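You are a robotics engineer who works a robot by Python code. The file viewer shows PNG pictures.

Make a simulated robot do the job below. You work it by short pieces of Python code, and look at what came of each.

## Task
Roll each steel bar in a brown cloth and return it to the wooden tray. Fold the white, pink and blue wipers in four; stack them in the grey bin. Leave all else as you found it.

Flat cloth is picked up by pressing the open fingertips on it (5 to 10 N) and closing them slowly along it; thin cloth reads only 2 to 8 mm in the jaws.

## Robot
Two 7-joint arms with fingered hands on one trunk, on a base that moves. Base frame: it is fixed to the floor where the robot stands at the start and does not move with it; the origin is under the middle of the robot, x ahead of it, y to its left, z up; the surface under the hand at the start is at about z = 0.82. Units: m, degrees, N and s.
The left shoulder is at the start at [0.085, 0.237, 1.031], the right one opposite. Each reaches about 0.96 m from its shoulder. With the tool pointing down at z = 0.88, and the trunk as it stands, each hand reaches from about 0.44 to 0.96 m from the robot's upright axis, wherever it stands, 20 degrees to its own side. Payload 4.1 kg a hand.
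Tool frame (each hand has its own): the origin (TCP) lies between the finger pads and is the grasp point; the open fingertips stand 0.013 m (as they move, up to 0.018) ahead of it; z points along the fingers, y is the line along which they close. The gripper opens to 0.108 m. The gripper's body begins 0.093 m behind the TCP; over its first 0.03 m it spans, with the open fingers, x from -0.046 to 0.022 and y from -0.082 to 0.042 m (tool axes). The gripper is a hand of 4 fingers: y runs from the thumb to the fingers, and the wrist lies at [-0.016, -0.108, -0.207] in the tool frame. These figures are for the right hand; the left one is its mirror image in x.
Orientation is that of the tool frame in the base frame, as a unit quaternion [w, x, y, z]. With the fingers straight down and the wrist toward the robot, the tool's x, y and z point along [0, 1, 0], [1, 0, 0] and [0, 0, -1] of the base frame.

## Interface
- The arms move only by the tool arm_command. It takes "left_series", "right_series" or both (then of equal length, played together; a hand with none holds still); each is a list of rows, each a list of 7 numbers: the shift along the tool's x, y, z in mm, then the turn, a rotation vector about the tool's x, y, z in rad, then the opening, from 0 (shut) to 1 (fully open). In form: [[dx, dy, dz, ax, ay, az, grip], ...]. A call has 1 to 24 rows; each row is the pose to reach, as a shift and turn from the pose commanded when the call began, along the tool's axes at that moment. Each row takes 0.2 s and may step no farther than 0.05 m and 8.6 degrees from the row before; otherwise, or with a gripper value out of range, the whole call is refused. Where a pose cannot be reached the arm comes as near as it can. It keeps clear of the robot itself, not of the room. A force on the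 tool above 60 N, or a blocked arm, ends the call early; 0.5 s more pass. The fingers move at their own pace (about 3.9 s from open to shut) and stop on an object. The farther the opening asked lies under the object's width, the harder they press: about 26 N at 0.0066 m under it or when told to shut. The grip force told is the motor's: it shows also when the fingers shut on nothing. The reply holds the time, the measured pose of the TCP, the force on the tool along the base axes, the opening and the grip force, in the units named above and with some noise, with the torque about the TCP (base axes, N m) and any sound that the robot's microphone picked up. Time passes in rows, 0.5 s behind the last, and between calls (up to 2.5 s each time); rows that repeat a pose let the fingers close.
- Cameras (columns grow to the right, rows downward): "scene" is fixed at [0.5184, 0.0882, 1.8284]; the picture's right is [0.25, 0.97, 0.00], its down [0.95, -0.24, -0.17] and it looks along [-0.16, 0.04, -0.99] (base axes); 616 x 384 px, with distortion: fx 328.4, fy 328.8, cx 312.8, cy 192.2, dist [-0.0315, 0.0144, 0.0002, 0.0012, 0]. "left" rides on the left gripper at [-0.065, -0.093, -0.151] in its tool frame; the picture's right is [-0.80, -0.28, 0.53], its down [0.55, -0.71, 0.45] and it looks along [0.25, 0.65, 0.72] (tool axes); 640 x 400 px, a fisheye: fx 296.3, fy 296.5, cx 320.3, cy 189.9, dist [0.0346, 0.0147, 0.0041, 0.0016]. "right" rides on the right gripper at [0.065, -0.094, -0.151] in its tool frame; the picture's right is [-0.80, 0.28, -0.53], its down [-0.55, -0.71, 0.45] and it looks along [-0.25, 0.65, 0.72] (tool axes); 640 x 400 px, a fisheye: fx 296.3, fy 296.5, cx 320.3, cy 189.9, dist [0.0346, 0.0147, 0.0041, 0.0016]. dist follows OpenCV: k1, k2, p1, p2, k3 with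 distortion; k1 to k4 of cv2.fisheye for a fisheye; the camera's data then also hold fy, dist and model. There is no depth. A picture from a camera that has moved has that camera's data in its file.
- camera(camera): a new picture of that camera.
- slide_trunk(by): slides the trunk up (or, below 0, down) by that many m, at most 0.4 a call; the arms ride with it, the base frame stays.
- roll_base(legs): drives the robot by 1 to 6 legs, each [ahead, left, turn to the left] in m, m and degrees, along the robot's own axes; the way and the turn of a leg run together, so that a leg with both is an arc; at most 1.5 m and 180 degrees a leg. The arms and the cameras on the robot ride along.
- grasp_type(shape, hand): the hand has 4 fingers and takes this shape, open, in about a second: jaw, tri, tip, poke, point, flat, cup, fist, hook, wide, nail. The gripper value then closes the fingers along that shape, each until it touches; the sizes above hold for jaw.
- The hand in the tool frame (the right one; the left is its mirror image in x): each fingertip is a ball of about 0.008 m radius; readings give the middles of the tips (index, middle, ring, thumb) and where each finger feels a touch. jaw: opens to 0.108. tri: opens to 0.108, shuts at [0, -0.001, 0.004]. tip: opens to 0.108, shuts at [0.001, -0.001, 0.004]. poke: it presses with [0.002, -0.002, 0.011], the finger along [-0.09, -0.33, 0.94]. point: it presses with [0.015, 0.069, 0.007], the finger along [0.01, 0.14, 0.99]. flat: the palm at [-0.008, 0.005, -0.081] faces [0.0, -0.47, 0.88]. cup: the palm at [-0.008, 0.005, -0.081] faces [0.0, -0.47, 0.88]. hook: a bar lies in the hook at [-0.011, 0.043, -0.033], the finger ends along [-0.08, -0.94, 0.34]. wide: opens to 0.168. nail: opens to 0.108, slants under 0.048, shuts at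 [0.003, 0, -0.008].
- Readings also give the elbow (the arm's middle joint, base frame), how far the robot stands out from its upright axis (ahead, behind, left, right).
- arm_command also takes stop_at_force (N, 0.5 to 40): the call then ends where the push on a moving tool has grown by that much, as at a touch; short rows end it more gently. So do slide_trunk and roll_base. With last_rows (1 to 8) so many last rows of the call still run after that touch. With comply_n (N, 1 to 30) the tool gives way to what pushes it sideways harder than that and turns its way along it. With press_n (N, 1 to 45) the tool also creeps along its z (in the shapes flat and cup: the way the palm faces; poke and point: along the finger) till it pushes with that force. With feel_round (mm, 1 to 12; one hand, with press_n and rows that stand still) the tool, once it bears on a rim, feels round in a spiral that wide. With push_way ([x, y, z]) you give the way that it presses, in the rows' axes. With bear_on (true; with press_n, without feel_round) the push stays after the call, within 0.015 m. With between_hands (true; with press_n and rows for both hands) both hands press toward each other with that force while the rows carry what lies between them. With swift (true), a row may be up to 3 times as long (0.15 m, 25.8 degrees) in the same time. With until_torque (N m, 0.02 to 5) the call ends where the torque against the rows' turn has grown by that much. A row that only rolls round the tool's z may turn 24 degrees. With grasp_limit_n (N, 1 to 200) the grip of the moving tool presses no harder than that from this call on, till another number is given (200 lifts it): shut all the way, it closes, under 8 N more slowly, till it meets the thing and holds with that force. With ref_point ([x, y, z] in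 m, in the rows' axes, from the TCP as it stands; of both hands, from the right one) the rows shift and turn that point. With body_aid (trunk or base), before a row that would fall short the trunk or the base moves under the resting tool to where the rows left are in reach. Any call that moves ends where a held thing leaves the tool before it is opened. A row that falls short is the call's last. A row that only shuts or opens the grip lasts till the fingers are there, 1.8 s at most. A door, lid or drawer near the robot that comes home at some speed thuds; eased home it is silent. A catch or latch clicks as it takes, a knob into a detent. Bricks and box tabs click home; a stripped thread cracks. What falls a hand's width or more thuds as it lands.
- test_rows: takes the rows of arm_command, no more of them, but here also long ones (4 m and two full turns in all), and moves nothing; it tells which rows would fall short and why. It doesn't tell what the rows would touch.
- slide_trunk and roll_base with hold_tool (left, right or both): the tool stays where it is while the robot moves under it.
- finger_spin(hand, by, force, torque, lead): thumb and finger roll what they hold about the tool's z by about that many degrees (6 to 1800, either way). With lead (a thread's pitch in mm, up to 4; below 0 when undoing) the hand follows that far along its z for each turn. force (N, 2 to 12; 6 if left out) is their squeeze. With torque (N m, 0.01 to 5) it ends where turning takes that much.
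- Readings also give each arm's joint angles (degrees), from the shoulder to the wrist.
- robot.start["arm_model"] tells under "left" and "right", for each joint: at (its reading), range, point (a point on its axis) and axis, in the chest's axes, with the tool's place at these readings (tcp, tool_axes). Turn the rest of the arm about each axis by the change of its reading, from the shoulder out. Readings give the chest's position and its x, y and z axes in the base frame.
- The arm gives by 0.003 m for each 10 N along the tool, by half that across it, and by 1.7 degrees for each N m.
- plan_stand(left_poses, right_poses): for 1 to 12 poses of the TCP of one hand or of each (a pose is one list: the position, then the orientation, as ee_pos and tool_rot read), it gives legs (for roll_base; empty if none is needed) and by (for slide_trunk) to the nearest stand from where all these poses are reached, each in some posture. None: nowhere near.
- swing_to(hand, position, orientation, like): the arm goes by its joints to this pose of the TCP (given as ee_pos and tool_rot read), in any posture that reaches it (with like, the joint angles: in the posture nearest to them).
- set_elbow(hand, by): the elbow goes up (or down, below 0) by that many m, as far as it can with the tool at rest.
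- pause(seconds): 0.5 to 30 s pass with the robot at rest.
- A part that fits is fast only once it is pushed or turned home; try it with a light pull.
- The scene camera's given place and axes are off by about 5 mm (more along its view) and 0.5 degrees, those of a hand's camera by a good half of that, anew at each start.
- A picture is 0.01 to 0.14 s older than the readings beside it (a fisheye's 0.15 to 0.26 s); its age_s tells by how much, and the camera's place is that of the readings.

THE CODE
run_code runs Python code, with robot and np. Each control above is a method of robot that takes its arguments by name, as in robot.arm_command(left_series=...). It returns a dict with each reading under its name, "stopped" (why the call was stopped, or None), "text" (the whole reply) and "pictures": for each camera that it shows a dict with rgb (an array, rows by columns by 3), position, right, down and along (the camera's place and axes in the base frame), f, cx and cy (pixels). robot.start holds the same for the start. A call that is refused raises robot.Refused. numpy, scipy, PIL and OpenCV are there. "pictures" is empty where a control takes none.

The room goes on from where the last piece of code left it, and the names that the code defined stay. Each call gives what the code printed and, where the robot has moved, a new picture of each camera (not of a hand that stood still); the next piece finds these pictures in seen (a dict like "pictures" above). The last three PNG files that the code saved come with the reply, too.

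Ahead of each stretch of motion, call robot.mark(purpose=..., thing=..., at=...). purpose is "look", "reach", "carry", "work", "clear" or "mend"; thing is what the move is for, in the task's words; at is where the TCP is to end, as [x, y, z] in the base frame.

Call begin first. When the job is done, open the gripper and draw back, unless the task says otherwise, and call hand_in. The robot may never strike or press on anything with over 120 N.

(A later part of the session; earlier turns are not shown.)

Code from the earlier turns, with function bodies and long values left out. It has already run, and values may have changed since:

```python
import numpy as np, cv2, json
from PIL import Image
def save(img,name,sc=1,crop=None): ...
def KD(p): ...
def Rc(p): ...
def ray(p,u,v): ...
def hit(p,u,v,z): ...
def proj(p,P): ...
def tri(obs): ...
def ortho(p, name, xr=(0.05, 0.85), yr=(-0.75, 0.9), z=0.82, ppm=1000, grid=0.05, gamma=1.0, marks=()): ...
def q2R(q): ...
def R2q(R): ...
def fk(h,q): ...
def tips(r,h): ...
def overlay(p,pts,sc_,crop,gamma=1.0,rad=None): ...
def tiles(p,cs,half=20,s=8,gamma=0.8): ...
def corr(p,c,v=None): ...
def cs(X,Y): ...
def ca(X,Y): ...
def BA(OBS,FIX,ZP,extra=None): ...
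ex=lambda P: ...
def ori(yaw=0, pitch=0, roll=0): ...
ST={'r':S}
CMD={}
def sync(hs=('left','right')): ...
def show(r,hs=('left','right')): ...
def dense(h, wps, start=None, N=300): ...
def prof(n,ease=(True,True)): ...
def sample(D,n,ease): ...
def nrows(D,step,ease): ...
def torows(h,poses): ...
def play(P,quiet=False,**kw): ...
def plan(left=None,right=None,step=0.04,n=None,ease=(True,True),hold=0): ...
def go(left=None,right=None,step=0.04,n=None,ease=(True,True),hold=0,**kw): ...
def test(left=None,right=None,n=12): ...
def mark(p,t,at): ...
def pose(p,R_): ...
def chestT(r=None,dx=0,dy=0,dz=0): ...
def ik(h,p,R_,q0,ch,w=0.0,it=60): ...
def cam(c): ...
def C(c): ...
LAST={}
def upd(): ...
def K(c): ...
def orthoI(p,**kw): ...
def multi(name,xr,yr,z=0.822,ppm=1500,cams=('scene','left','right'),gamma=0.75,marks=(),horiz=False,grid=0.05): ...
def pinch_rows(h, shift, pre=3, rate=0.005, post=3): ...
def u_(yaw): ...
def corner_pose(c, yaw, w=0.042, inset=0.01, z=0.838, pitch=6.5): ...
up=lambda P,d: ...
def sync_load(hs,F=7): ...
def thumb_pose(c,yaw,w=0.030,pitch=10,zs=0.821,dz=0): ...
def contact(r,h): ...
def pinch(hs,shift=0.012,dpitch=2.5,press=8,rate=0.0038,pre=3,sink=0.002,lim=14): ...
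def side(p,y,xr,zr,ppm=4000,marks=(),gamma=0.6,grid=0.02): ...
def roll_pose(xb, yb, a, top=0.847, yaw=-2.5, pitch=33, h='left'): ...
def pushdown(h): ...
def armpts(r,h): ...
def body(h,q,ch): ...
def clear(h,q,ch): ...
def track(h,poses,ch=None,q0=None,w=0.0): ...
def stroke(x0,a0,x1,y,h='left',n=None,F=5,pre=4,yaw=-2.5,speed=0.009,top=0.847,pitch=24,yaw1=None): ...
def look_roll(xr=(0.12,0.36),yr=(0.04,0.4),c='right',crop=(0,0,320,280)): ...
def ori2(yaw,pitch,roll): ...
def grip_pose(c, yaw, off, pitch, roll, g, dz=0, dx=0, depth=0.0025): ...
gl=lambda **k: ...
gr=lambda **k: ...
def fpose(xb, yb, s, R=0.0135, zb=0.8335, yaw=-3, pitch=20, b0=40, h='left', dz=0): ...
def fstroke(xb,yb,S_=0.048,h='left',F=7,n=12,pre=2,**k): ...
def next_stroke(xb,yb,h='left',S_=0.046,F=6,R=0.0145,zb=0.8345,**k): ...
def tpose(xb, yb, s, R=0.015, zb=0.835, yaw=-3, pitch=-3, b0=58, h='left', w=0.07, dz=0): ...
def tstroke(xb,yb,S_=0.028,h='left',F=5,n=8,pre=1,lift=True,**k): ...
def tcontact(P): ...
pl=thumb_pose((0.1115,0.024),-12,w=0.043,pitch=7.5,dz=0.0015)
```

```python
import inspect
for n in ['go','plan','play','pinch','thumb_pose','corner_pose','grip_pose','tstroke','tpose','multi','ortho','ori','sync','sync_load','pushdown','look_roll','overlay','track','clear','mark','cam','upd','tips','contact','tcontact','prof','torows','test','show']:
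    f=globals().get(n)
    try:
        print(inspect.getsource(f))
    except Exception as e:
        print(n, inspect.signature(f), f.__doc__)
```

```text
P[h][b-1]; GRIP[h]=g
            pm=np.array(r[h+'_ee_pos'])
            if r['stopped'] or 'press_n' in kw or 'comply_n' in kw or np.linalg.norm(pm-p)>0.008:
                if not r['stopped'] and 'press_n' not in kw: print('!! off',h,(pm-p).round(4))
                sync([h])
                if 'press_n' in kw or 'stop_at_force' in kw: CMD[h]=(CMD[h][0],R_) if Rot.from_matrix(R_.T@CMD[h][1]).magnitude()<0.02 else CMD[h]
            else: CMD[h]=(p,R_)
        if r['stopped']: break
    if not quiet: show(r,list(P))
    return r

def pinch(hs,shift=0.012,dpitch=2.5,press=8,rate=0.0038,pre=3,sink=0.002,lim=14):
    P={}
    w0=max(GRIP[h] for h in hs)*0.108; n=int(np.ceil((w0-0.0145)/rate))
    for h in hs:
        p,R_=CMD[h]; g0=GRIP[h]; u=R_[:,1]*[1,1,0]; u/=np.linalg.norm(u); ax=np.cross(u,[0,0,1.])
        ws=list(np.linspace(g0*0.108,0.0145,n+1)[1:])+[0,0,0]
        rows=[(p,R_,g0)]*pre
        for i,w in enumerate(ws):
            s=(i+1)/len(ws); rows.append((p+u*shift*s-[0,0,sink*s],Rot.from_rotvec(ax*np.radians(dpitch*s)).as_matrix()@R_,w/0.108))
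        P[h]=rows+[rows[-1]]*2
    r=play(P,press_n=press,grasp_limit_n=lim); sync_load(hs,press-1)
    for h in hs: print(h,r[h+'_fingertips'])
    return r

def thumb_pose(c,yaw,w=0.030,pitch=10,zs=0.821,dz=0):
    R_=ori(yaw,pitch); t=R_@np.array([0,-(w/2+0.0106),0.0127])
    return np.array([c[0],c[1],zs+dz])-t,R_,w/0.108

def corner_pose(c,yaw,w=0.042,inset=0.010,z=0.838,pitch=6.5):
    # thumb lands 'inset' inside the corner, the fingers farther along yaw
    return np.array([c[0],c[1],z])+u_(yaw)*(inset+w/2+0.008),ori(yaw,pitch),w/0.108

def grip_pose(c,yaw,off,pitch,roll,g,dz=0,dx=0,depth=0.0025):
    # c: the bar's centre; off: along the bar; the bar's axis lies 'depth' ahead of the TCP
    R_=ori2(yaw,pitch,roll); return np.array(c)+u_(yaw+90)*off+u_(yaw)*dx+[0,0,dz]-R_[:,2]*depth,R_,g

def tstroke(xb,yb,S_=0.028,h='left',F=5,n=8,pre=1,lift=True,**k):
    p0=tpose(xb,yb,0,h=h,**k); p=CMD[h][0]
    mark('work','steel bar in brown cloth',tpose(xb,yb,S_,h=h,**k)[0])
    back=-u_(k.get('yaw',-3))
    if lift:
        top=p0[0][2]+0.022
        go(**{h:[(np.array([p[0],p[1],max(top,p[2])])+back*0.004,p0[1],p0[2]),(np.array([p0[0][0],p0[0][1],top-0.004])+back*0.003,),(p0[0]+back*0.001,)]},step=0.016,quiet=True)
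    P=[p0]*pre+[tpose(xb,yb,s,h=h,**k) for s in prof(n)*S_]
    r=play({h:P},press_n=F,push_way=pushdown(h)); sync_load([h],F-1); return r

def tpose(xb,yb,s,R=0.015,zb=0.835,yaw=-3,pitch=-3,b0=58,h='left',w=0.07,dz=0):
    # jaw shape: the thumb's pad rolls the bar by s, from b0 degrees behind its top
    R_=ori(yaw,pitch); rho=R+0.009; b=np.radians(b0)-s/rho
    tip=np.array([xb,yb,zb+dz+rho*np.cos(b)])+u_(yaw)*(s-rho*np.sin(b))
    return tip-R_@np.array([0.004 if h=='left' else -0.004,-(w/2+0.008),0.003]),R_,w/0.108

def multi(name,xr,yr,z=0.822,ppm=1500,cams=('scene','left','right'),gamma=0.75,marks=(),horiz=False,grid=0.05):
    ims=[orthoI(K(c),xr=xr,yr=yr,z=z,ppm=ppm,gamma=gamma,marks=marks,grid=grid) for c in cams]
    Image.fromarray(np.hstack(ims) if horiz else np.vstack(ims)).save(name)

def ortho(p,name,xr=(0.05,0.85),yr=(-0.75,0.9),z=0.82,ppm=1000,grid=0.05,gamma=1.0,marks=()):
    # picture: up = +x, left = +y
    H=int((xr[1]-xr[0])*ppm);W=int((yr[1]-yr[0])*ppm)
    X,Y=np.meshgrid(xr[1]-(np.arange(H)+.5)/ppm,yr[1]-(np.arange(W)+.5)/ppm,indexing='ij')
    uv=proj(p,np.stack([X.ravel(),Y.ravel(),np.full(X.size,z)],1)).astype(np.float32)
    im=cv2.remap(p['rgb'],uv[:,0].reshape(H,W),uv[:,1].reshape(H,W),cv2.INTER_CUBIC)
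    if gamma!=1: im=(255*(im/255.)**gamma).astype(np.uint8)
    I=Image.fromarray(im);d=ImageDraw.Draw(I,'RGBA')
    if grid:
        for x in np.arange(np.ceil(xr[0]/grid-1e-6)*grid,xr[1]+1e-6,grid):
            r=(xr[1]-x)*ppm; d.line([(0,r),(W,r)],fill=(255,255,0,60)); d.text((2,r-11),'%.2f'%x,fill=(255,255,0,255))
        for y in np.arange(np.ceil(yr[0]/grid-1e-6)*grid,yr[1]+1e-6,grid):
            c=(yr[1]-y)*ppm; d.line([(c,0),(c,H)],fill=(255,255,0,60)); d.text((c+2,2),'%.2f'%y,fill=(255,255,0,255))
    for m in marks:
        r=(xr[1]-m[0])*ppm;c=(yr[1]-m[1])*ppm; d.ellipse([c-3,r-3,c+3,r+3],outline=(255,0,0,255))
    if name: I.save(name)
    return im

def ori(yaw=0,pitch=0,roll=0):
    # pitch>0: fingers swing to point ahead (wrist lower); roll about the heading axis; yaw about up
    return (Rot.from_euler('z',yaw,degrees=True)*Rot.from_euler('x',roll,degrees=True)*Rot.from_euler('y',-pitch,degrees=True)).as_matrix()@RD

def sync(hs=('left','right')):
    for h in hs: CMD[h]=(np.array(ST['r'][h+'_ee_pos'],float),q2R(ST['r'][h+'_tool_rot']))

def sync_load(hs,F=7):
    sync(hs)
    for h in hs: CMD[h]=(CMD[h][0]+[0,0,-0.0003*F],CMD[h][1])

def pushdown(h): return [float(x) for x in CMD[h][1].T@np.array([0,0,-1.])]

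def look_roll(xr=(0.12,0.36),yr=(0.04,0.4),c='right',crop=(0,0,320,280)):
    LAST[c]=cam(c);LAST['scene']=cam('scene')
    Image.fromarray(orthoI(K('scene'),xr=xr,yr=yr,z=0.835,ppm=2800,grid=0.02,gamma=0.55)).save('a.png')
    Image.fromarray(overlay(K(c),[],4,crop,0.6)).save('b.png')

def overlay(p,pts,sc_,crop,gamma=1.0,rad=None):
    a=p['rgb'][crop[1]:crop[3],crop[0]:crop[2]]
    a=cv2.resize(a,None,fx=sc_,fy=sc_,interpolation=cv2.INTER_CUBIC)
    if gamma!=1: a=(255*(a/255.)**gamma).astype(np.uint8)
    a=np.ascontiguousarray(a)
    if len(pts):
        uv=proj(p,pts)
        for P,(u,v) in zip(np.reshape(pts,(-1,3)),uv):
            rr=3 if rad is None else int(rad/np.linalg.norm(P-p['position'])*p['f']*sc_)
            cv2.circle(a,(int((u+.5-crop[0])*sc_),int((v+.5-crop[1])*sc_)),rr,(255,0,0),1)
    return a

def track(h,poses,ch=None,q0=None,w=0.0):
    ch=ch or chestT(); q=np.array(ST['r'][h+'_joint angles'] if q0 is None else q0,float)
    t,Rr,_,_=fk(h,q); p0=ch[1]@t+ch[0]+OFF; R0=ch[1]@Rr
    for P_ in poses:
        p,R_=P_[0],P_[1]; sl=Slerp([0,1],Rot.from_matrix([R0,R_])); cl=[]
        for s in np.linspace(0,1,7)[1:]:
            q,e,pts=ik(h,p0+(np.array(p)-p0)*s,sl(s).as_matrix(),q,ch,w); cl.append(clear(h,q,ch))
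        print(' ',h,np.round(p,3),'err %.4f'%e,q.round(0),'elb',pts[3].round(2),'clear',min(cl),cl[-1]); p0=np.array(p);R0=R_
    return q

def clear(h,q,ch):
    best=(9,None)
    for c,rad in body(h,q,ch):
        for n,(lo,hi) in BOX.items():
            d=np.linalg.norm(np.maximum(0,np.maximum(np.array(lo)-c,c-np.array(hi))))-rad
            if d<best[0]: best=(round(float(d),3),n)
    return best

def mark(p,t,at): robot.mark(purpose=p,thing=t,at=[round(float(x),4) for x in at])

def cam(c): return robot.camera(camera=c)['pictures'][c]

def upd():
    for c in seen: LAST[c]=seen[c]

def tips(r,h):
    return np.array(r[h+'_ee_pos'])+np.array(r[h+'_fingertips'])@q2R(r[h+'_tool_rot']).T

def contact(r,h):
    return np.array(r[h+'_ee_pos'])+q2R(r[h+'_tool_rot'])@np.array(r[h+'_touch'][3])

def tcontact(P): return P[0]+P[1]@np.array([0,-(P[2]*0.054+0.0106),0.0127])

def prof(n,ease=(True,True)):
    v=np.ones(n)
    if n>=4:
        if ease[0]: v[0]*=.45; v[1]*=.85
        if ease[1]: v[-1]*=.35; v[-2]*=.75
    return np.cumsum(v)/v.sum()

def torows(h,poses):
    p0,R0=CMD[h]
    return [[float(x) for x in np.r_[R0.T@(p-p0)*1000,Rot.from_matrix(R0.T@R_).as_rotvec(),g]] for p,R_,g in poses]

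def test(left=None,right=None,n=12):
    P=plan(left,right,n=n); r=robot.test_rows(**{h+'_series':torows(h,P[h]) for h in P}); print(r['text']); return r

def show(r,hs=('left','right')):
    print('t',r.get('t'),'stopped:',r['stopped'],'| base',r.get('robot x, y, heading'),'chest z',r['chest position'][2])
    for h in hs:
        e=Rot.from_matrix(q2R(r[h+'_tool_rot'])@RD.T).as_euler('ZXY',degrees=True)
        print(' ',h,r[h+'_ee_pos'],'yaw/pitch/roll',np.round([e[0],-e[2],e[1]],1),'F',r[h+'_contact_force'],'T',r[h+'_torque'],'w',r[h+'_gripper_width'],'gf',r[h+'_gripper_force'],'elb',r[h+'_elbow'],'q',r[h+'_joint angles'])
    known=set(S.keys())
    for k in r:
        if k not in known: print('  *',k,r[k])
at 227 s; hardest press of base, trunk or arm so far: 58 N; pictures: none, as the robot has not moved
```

```python
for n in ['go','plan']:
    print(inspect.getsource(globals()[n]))
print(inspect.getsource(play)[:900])
for c in ['scene','left','right']: LAST[c]=cam(c)
r=ST['r']; show(r)
print(r['left_fingertips'],r['left_touch']);print(r['right_fingertips'],r['right_touch'])
Image.fromarray(cv2.resize(LAST['scene']['rgb'],None,fx=2,fy=2,interpolation=cv2.INTER_CUBIC)).save('a.png')
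Image.fromarray(np.vstack([overlay(K('left'),[],2,(0,0,640,400),0.7),overlay(K('right'),[],2,(0,0,640,400),0.7)])).save('b.png')
multi('c.png',(0.05,0.40),(-0.26,0.12),z=0.822,ppm=1700,gamma=0.6,horiz=True,grid=0.02)
```

```text
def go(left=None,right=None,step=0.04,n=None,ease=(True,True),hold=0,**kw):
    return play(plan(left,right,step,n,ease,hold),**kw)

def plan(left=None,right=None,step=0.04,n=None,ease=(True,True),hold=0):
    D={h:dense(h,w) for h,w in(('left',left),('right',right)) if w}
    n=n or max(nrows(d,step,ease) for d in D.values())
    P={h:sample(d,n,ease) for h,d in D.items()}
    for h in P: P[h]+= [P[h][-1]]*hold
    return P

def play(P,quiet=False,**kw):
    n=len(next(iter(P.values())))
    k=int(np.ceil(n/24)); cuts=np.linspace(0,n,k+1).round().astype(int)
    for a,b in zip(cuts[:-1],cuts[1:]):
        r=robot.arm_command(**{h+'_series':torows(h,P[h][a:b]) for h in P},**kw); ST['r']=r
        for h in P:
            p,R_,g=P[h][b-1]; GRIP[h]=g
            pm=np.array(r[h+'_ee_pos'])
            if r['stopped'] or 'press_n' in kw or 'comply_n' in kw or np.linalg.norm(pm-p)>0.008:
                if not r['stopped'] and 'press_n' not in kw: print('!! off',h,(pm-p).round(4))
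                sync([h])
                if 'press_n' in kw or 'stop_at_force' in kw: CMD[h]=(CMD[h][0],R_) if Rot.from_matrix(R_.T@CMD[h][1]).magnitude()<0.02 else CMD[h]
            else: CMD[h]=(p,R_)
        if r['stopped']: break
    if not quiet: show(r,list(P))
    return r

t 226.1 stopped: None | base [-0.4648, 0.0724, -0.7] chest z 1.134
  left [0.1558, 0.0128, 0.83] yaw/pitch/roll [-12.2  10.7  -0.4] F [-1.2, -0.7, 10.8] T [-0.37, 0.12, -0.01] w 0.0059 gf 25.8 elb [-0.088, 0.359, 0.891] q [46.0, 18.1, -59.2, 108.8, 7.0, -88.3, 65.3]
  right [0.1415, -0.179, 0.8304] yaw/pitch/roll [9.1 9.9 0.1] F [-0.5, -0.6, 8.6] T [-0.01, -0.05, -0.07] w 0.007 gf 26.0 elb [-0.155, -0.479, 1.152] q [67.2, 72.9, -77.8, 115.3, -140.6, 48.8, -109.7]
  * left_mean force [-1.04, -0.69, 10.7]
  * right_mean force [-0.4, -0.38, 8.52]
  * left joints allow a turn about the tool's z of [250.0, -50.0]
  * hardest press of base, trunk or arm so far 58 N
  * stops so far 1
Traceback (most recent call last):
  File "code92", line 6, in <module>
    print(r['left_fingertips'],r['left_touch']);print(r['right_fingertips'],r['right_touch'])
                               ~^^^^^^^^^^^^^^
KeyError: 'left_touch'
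at 227 s; hardest press of base, trunk or arm so far: 58 N; pictures: none, as the robot has not moved
```

```python
print(r['text'])
Image.fromarray(cv2.resize(LAST['scene']['rgb'],None,fx=2,fy=2,interpolation=cv2.INTER_CUBIC)).save('a.png')
Image.fromarray(np.vstack([overlay(K('left'),[],2,(0,0,640,400),0.7),overlay(K('right'),[],2,(0,0,640,400),0.7)])).save('b.png')
multi('c.png',(0.05,0.40),(-0.26,0.12),z=0.822,ppm=1700,gamma=0.6,horiz=True,grid=0.02)
```

```text
t: 226.1
left_ee_pos: [0.1558, 0.0128, 0.83]
left_tool_rot: [0.075, 0.775, 0.626, 0.056]
left_contact_force: [-1.2, -0.7, 10.8]
left_mean force: [-1.04, -0.69, 10.7]
left_torque: [-0.37, 0.12, -0.01]
left_gripper_width: 0.0059
left_gripper_force: 25.8
left_shape: jaw
left_fingertips: [[-0.0062, 0.0103, 0.0028], [0.0112, 0.003, 0.0001], [0.0273, 0.0063, 0.001], [-0.0033, 0.0028, -0.0015]]
left_joint angles: [46.0, 18.1, -59.2, 108.8, 7.0, -88.3, 65.3]
left_elbow: [-0.088, 0.359, 0.891]
right_ee_pos: [0.1415, -0.179, 0.8304]
right_tool_rot: [0.055, 0.646, 0.758, 0.066]
right_contact_force: [-0.5, -0.6, 8.6]
right_mean force: [-0.4, -0.38, 8.52]
right_torque: [-0.01, -0.05, -0.07]
right_gripper_width: 0.007
right_gripper_force: 26.0
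right_shape: jaw
right_fingertips: [[0.0088, 0.0144, 0.0039], [-0.0102, 0.008, 0.002], [-0.0281, 0.0089, 0.0003], [0.003, 0.001, -0.0012]]
right_joint angles: [67.2, 72.9, -77.8, 115.3, -140.6, 48.8, -109.7]
right_elbow: [-0.155, -0.479, 1.152]
left joints allow a turn about the tool's z of: [250.0, -50.0]
trunk travel left (down, up): [-0.641, 0.299]
robot x, y, heading: [-0.4648, 0.0724, -0.7]
stands out: [0.67, 0.29, 0.36, 0.62]
chest position: [-0.4621, 0.0693, 1.134]
chest axes: [[0.9999, -0.0103, -0.0016], [0.0103, 0.9999, 0.0011], [0.0016, -0.0012, 1.0]]
hardest press of base, trunk or arm so far: 58 N
stops so far: 1
at 227 s; hardest press of base, trunk or arm so far: 58 N; pictures: a.png, b.png, c.png
```

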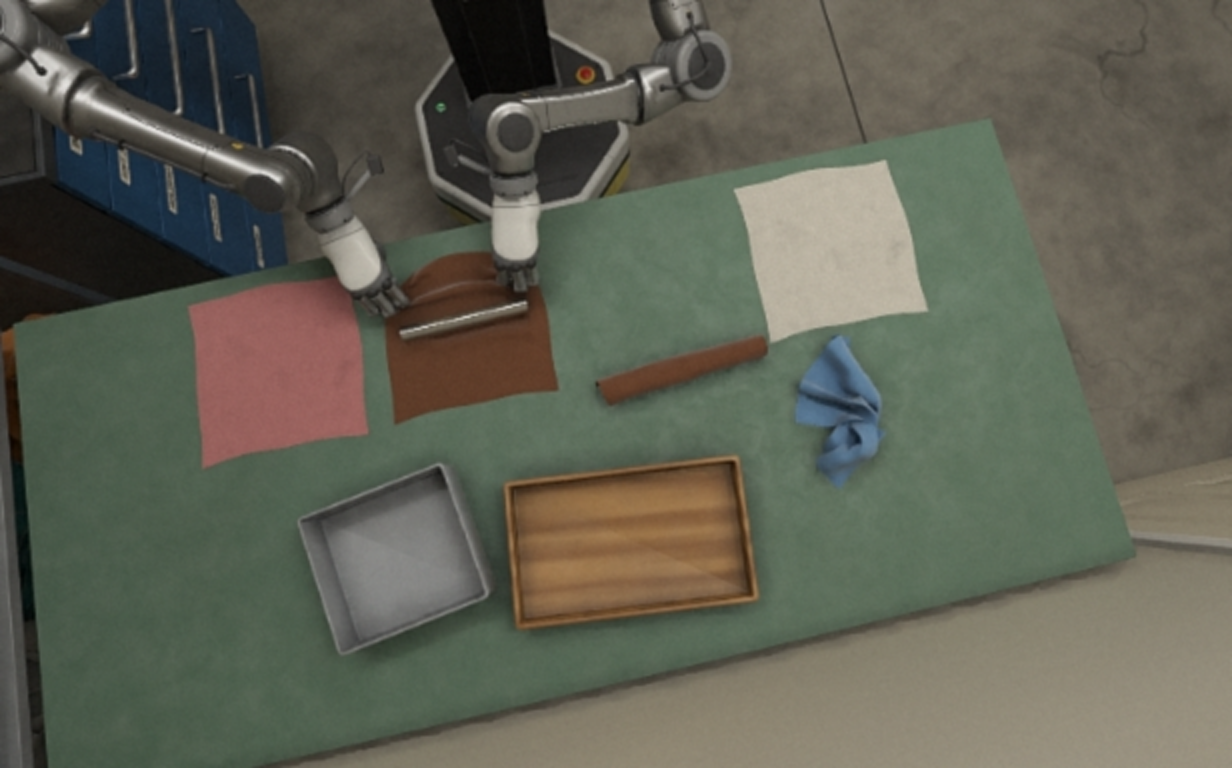

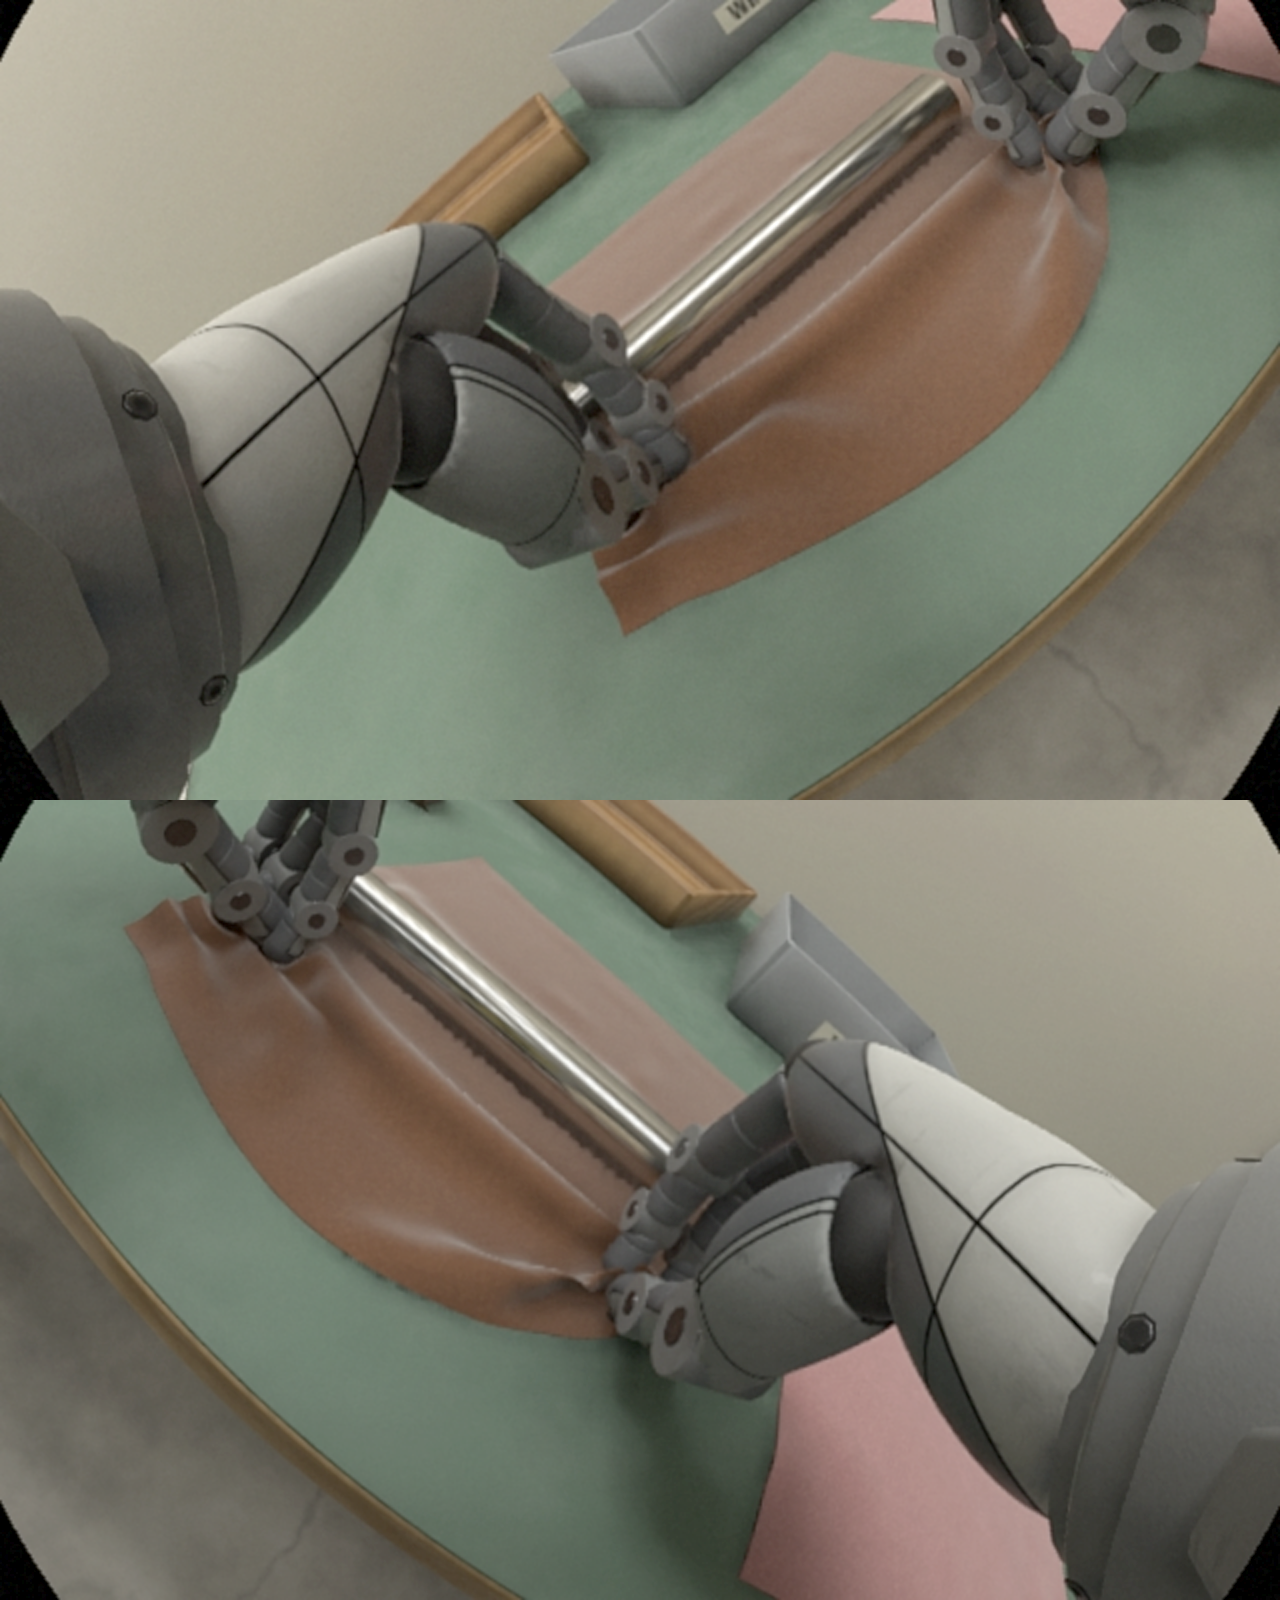

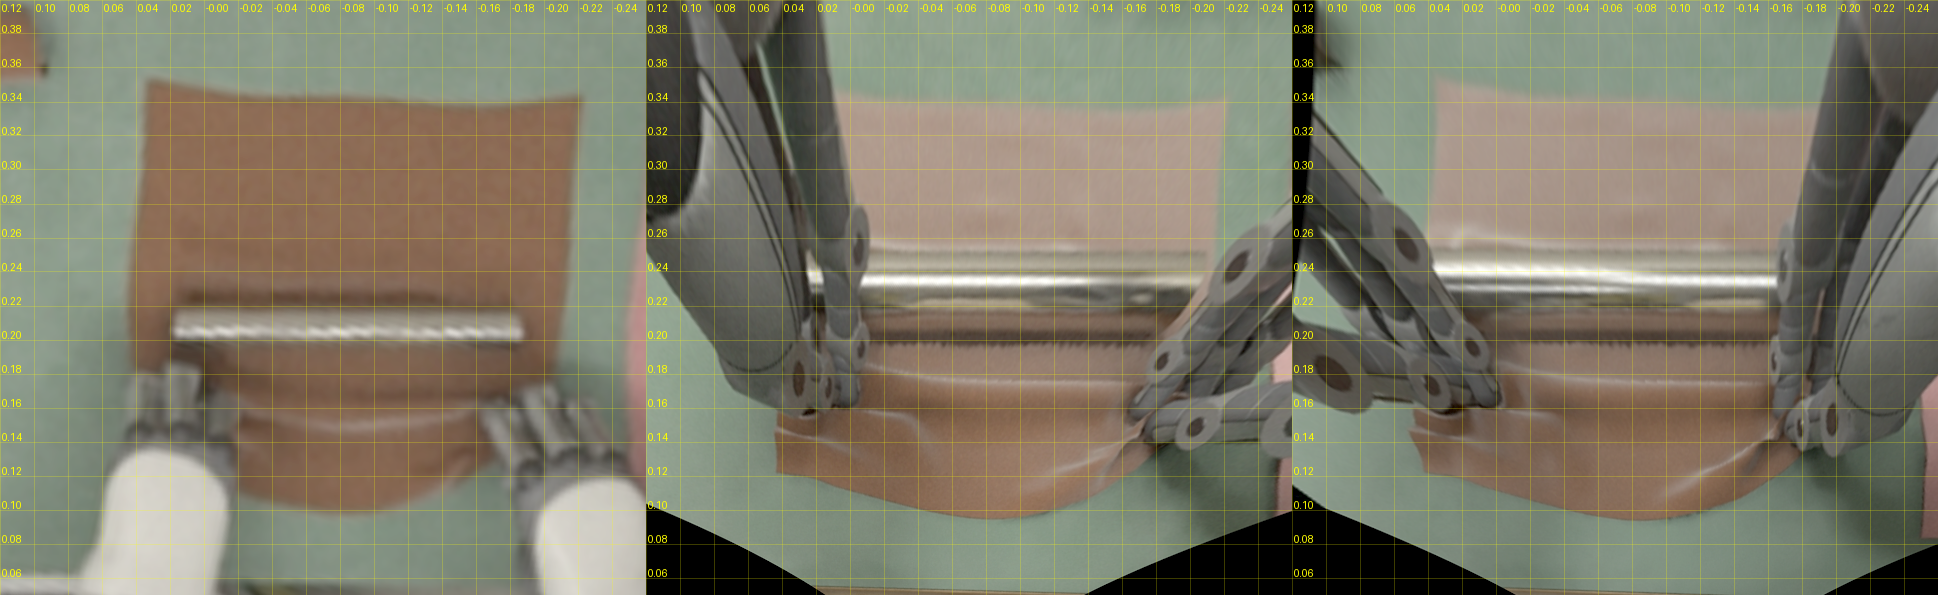

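```python
p,R_=CMD['left']; print(p)
mark('carry','edge of brown cloth',[0.160,0.012,0.848])
r=go(left=[(np.array([0.160,0.012,0.848]),ori(-12,7),0.0)],step=0.008)
print(r['left_fingertips'])
for c in ['scene','left','right']: LAST[c]=cam(c)
Image.fromarray(np.vstack([overlay(K('left'),[],4,(220,130,520,340),0.7),overlay(K('right'),[],4,(20,0,320,210),0.7)])).save('b.png')
```

```text
[0.1558  0.0128  0.82745]
t 228.4 stopped: stopped in row 3 (left hand): the held thing left the tool; the commanded pose is now the measured one | base [-0.4648, 0.0724, -0.7] chest z 1.1336
  left [0.1615, 0.0138, 0.8448] yaw/pitch/roll [-11.9   6.8   0.7] F [-1.5, 1.8, 0.8] T [-0.34, -0.02, -0.11] w 0.0 gf 26.4 elb [-0.075, 0.349, 0.906] q [49.0, 17.2, -56.6, 108.1, 12.8, -92.8, 63.2]
  * left joints allow a turn about the tool's z of [240.0, -40.0]
  * hardest press of base, trunk or arm so far 58 N
  * stops so far 1
  * stopped in row 3 (left hand) the held thing left the tool; the commanded pose is now the measured one
[[-0.0113, 0.0107, 0.0053], [0.0114, -0.0025, 0.0005], [0.0274, 0.0052, 0.0016], [-0.0041, 0.0059, -0.002]]
at 228 s; hardest press of base, trunk or arm so far: 58 N; pictures: scene, left, b.png
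```

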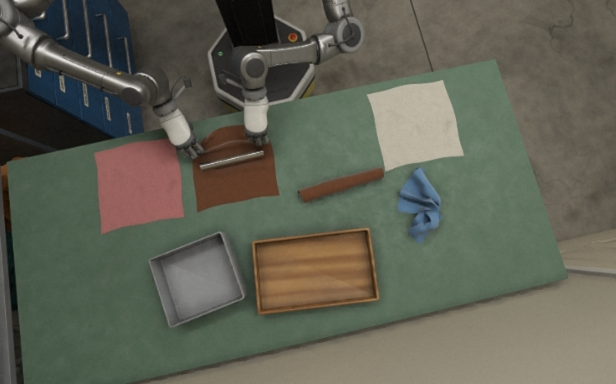

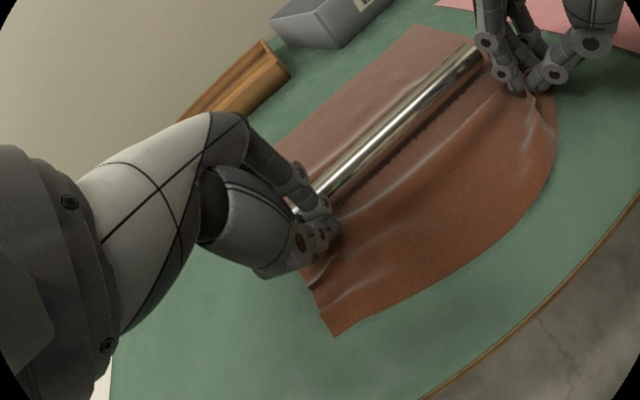

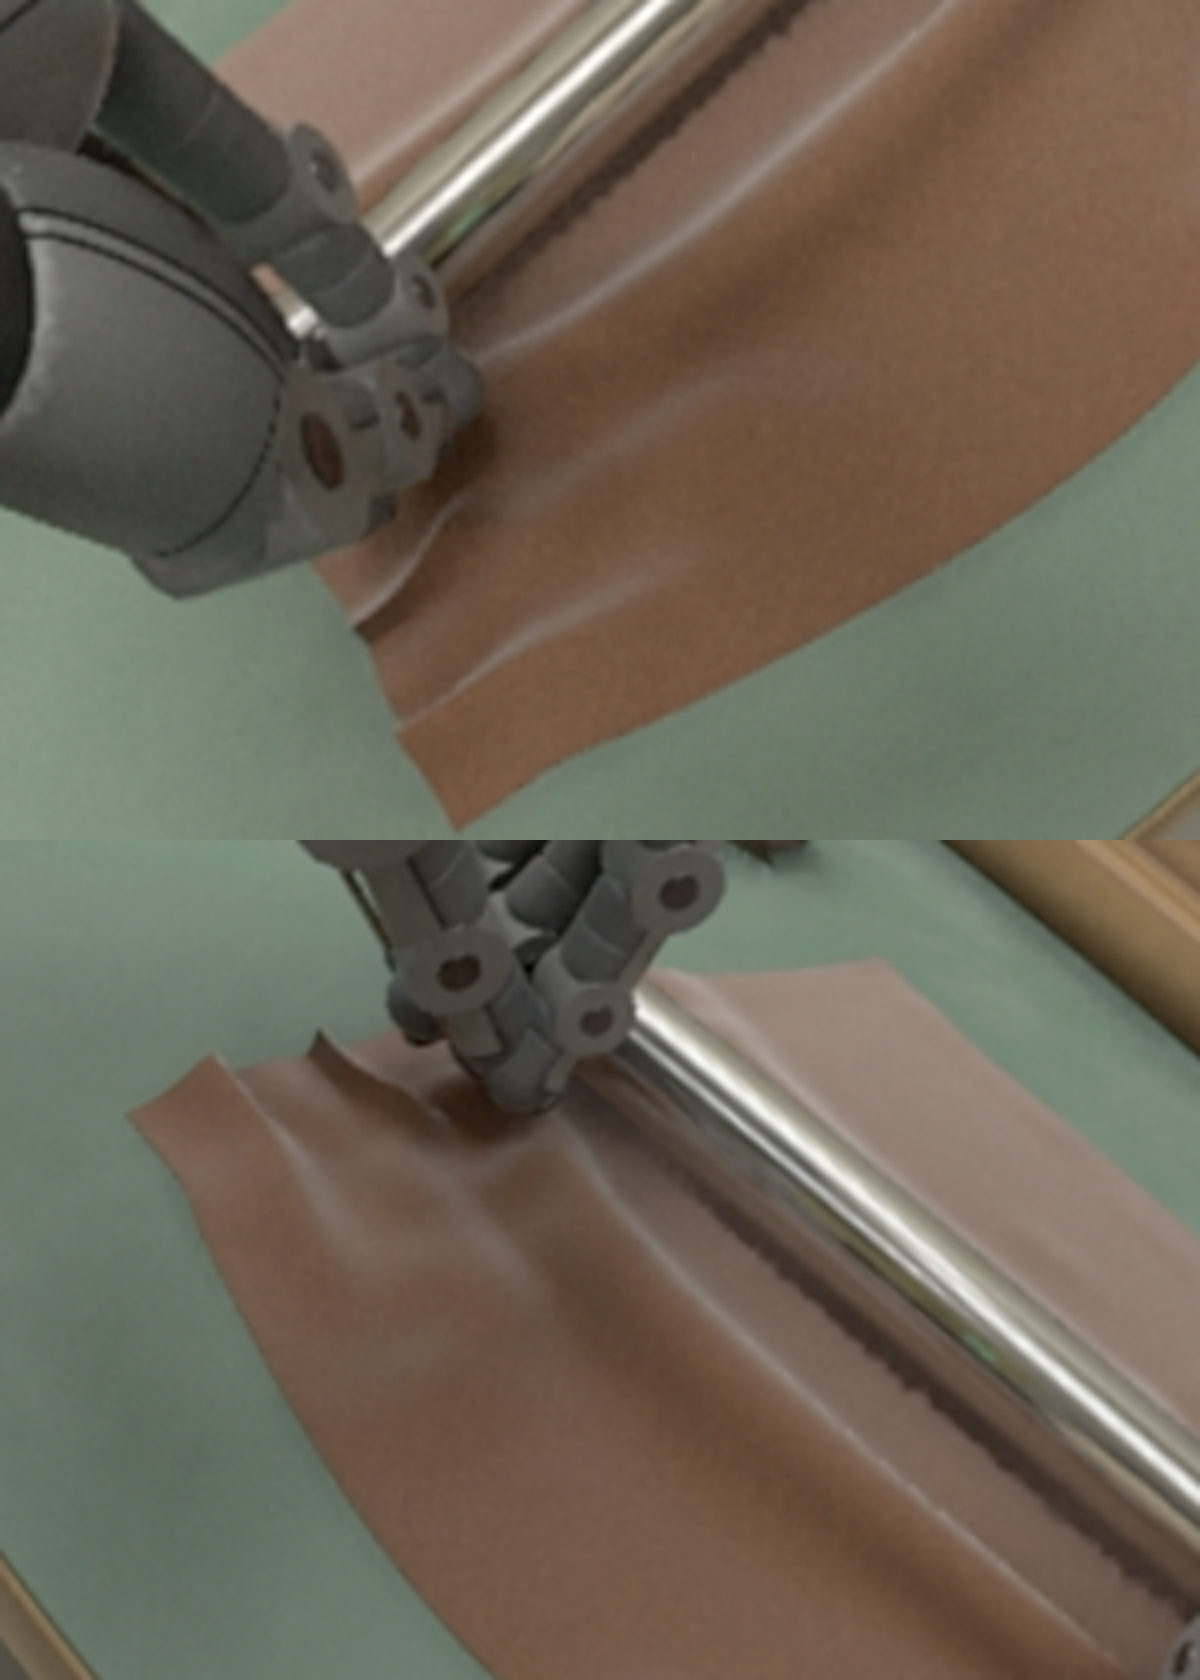

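```python
multi('c.png',(0.08,0.24),(-0.06,0.08),z=0.822,ppm=4500,gamma=0.6,horiz=True,grid=0.01)
L=K('left');Rr=K('right')
print(tri([(L,220+458/4,130+828/4),(Rr,20+128/4,(1113-840)/4)]))
print(tri([(L,220+398/4,130+735/4),(Rr,20+215/4,(1055-840)/4)]))
print(tri([(L,220+352/4,130+628/4),(Rr,20+320/4,(1032-840)/4)]))
```

```text
(array([0.11536215, 0.04273509, 0.82091124]), [0.0002, 0.0002])
(array([0.13138367, 0.0412179 , 0.82885772]), [0.0005, 0.0005])
(array([0.15430498, 0.04051674, 0.82819976]), [0.0003, 0.0003])
at 228 s; hardest press of base, trunk or arm so far: 58 N; pictures: c.png
```

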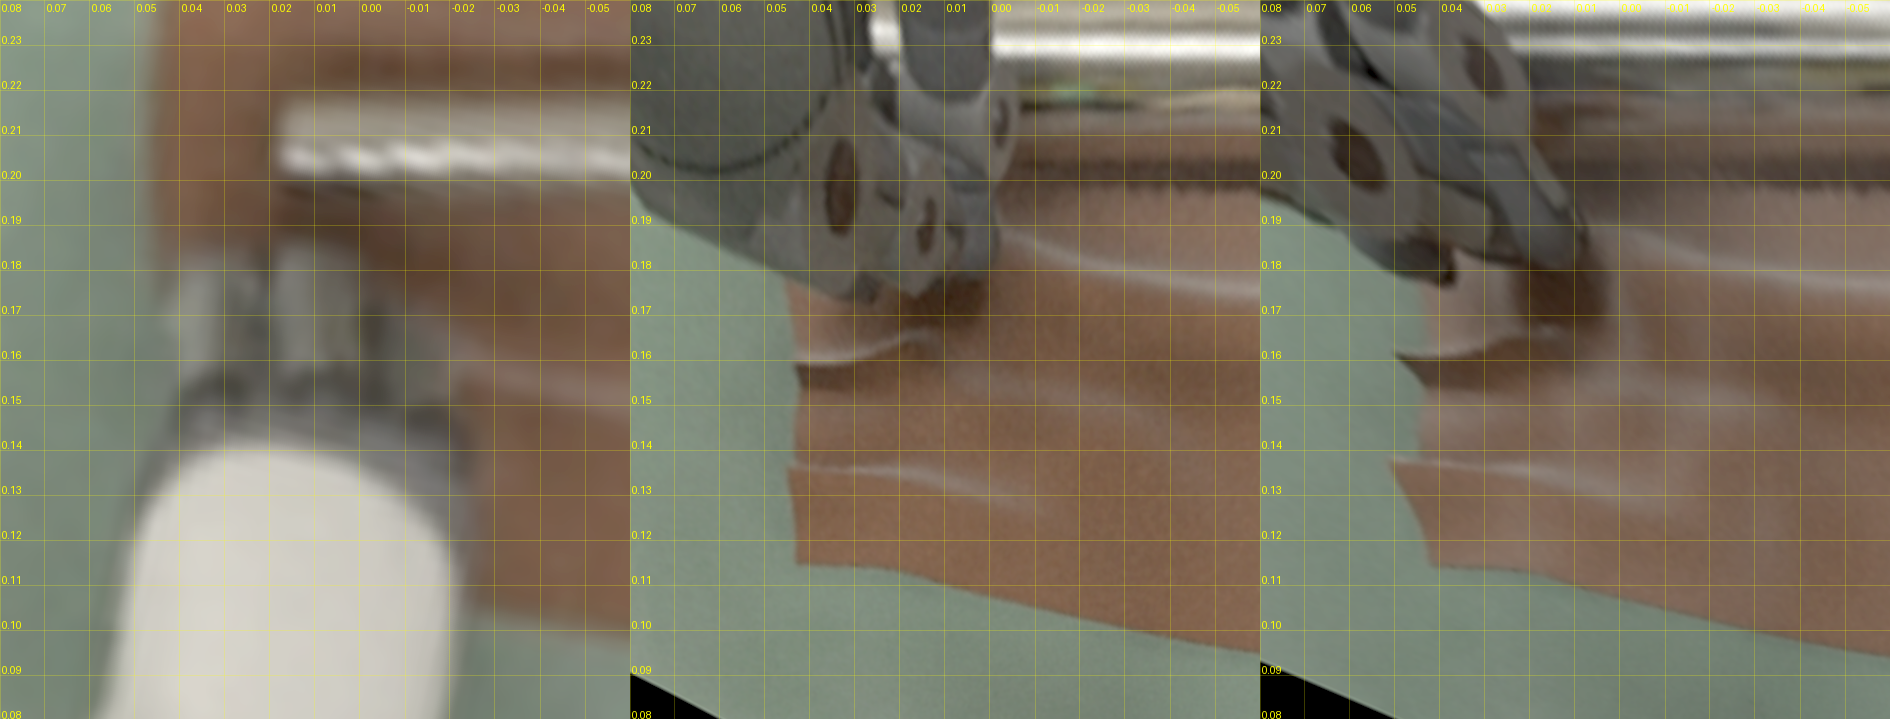

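```python
sync(['left'])
P0=thumb_pose((0.1175,0.029),-5,w=0.031,pitch=5)
print(P0[0])
mark('mend','corner of brown cloth',P0[0])
r=go(left=[(P0[0]+[0.002,-0.002,0.018],P0[1],P0[2]),(P0[0]+[0,0,0.012],),(P0[0]+[0,0,0.001],)],n=9,quiet=True)
mark('work','corner of brown cloth',P0[0]+[0.012,0,0])
r=pinch(['left'],shift=0.012,dpitch=3.5,press=8,pre=3,lim=200)
for c in ['scene','left','right']: LAST[c]=cam(c)
Image.fromarray(np.vstack([overlay(K('left'),[],4,(220,130,520,340),0.7),overlay(K('right'),[],4,(20,0,320,210),0.7)])).save('b.png')
```

```text
[0.14229908 0.02683036 0.83592644]
t 233.8 stopped: None | base [-0.4648, 0.0724, -0.7] chest z 1.1338
  left [0.1547, 0.0243, 0.8311] yaw/pitch/roll [-5.2  8.8 -0.1] F [-0.5, -1.9, 8.8] T [-0.24, 0.05, 0.02] w 0.0034 gf 25.9 elb [-0.089, 0.348, 0.888] q [45.9, 16.4, -57.9, 108.4, 6.0, -95.0, 68.4]
  * left_mean force [-0.33, -0.98, 8.73]
  * right_mean force [-1.19, 1.26, 0.84]
  * left joints allow a turn about the tool's z of [250.0, -40.0]
  * hardest press of base, trunk or arm so far 58 N
  * stops so far 1
left [[-0.0023, 0.0099, 0.0038], [0.0109, 0.0021, 0.0004], [0.0274, 0.0038, -0.0001], [-0.0028, 0.0029, -0.0017]]
at 234 s; hardest press of base, trunk or arm so far: 58 N; pictures: scene, left, b.png
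```

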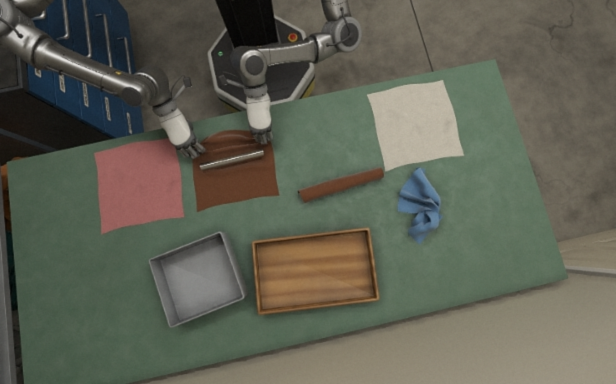

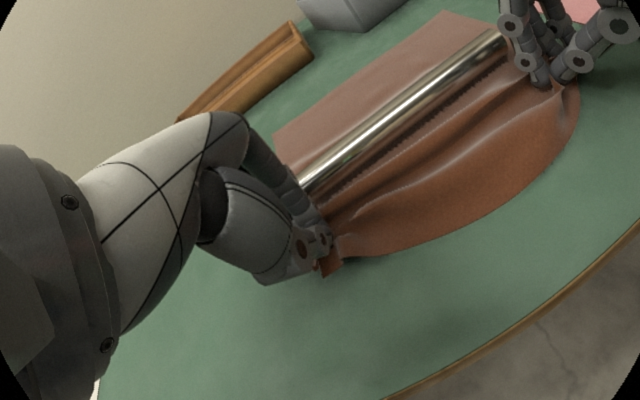

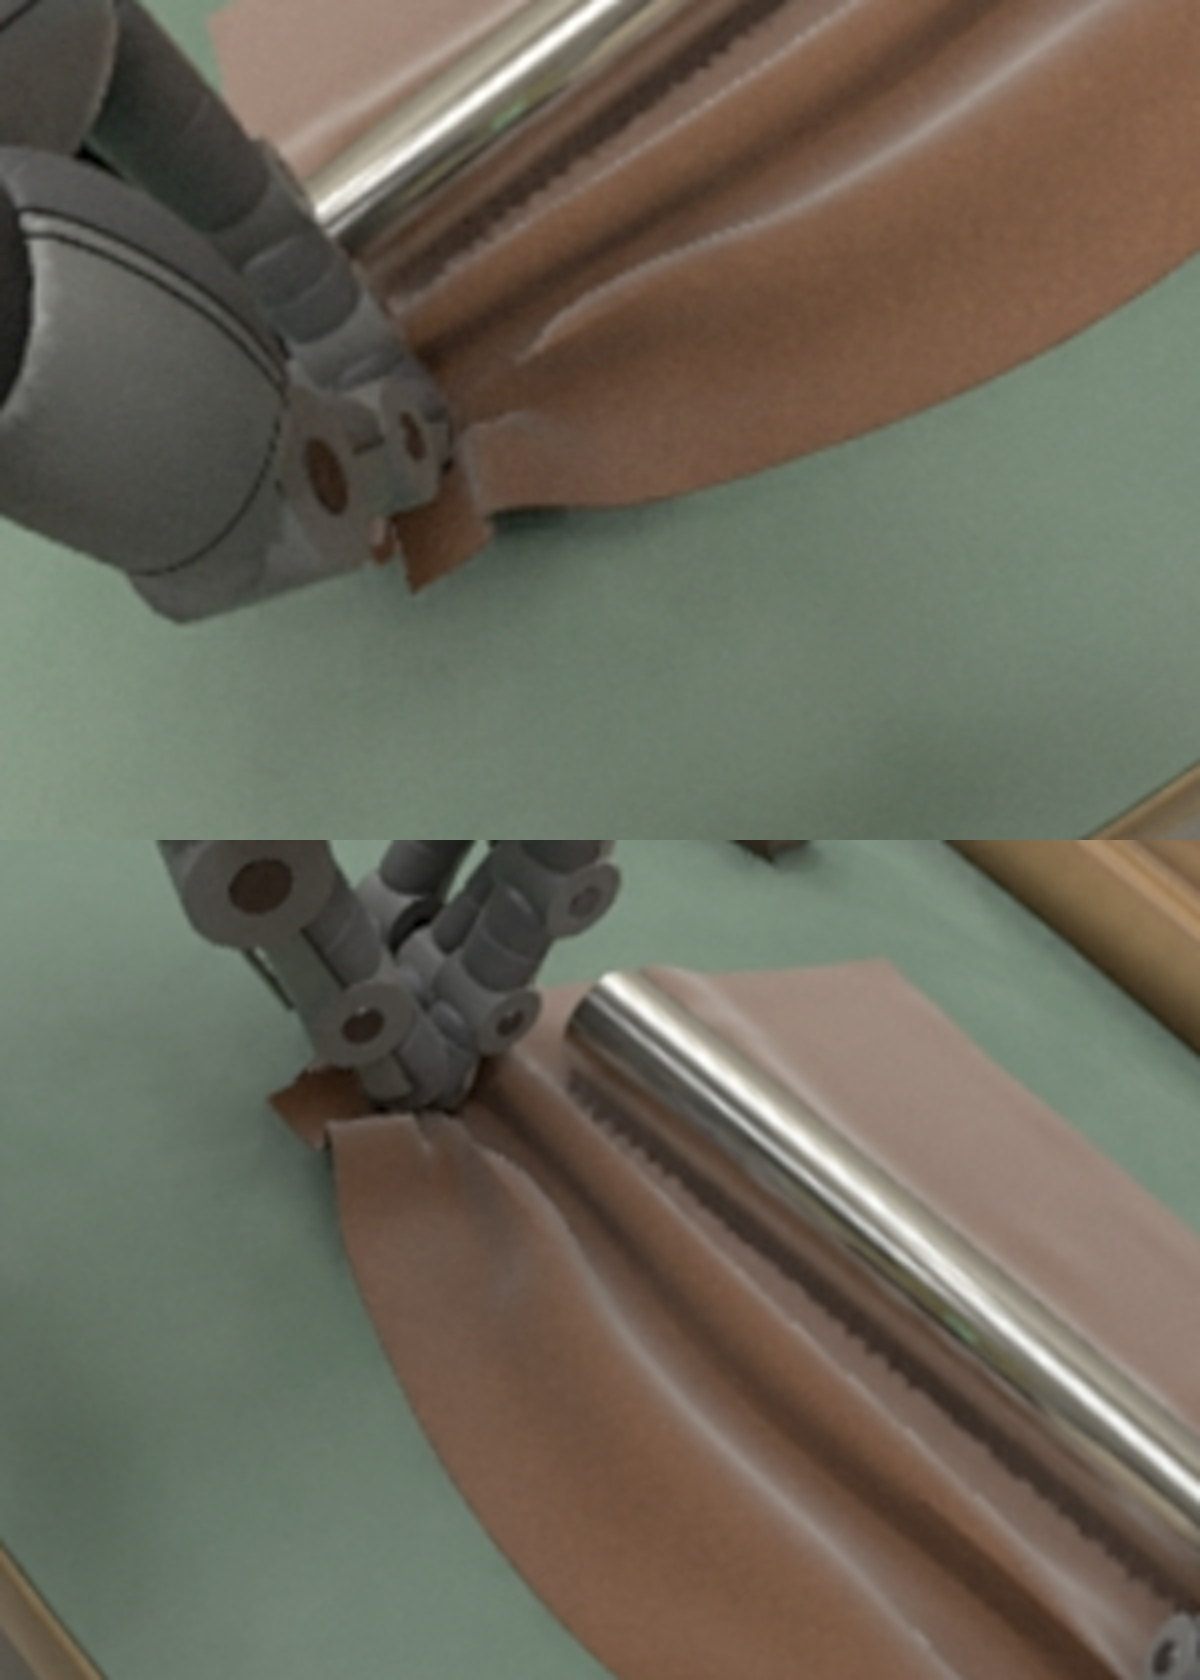

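```python
print(CMD['right'][0],ST['r']['right_ee_pos'],ST['r']['right_gripper_width'])
sync(['right'])
Lp=[(np.array([0.163,0.023,0.847]),ori(-5,6),0.0),(np.array([0.182,0.022,0.863]),ori(-4,0),0.0),(np.array([0.210,0.022,0.870]),ori(-3,-8),0.0),(np.array([0.243,0.022,0.864]),ori(-2,-15),0.0),(np.array([0.270,0.022,0.848]),ori(-2,-19),0.0)]
Rp=[(np.array([0.153,-0.179,0.850]),ori(8,6),0.0),(np.array([0.177,-0.180,0.867]),ori(6,0),0.0),(np.array([0.209,-0.181,0.874]),ori(4,-8),0.0),(np.array([0.244,-0.181,0.866]),ori(3,-15),0.0),(np.array([0.273,-0.181,0.848]),ori(2,-19),0.0)]
track('left',Lp);track('right',Rp)
mark('work','brown cloth over the steel bar',Lp[-1][0])
r=go(left=Lp,right=Rp,n=18)
for c in ['scene','left','right']: LAST[c]=cam(c)
Image.fromarray(np.vstack([overlay(K('left'),[],2,(0,0,640,400),0.7),overlay(K('right'),[],2,(0,0,640,400),0.7)])).save('b.png')
```

```text
[ 0.1414 -0.1791  0.828 ] [0.1415, -0.1788, 0.8309] 0.0046
  left [0.163 0.023 0.847] err 0.0001 [ 48.  15. -55. 107.  11. -98.  67.] elb [-0.07  0.34  0.9 ] clear (0.082, 'table') (0.082, 'table')
  left [0.182 0.022 0.863] err 0.0002 [  53.   14.  -51.  102.   19. -100.   65.] elb [-0.06  0.32  0.92] clear (0.081, 'table') (0.081, 'table')
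  left [0.21  0.022 0.87 ] err 0.0000 [  58.   12.  -46.   92.   28. -101.   61.] elb [-0.04  0.3   0.95] clear (0.082, 'table') (0.091, 'table')
  left [0.243 0.022 0.864] err 0.0000 [ 63.  10. -44.  78.  35. -98.  57.] elb [-0.02  0.28  0.98] clear (0.093, 'table') (0.109, 'table')
  left [0.27  0.022 0.848] err 0.0000 [ 67.   8. -44.  65.  39. -94.  52.] elb [-0.02  0.26  1.  ] clear (0.111, 'table') (0.126, 'table')
  right [ 0.153 -0.179  0.85 ] err 0.0001 [  72.   72.  -79.  111. -130.   50. -116.] elb [-0.14 -0.47  1.16] clear (0.129, 'table') (0.149, 'table')
  right [ 0.177 -0.18   0.867] err 0.0000 [  76.   70.  -80.  103. -118.   52. -125.] elb [-0.12 -0.46  1.18] clear (0.153, 'table') (0.176, 'table')
  right [ 0.209 -0.181  0.874] err 0.0000 [  78.   64.  -81.   89. -105.   57. -137.] elb [-0.1  -0.43  1.17] clear (0.179, 'table') (0.195, 'table')
  right [ 0.244 -0.181  0.866] err 0.0000 [  79.   57.  -81.   74.  -96.   61. -148.] elb [-0.07 -0.4   1.16] clear (0.194, 'table') (0.194, 'table')
  right [ 0.273 -0.181  0.848] err 0.0002 [  78.   50.  -80.   61.  -92.   64. -155.] elb [-0.04 -0.36  1.14] clear (0.179, 'table') (0.179, 'table')
t 235.0 stopped: stopped in row 4 (left hand): the held thing left the tool; the commanded pose is now the measured one | base [-0.4648, 0.0724, -0.7] chest z 1.1337
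  left [0.1703, 0.0241, 0.8515] yaw/pitch/roll [-4.7  3.3  0.2] F [1.7, 0.6, 1.5] T [-0.2, 0.43, -0.13] w 0.0 gf 12.0 elb [-0.071, 0.333, 0.908] q [49.8, 14.8, -53.2, 105.4, 13.9, -98.9, 65.6]
  right [0.1608, -0.1792, 0.8551] yaw/pitch/roll [ 7.3  3.9 -0.2] F [-0.7, -0.1, -0.8] T [0.16, -0.06, -0.03] w 0.0046 gf 26.5 elb [-0.139, -0.467, 1.172] q [73.2, 71.6, -79.3, 109.0, -126.5, 51.0, -118.4]
  * left joints allow a turn about the tool's z of [240.0, -30.0]
  * right joints allow a turn about the tool's z of [320.0, -20.0]
  * hardest press of base, trunk or arm so far 58 N
  * stops so far 1
  * stopped in row 4 (left hand) the held thing left the tool; the commanded pose is now the measured one
at 235 s; hardest press of base, trunk or arm so far: 58 N; pictures: scene, right, left, b.png
```

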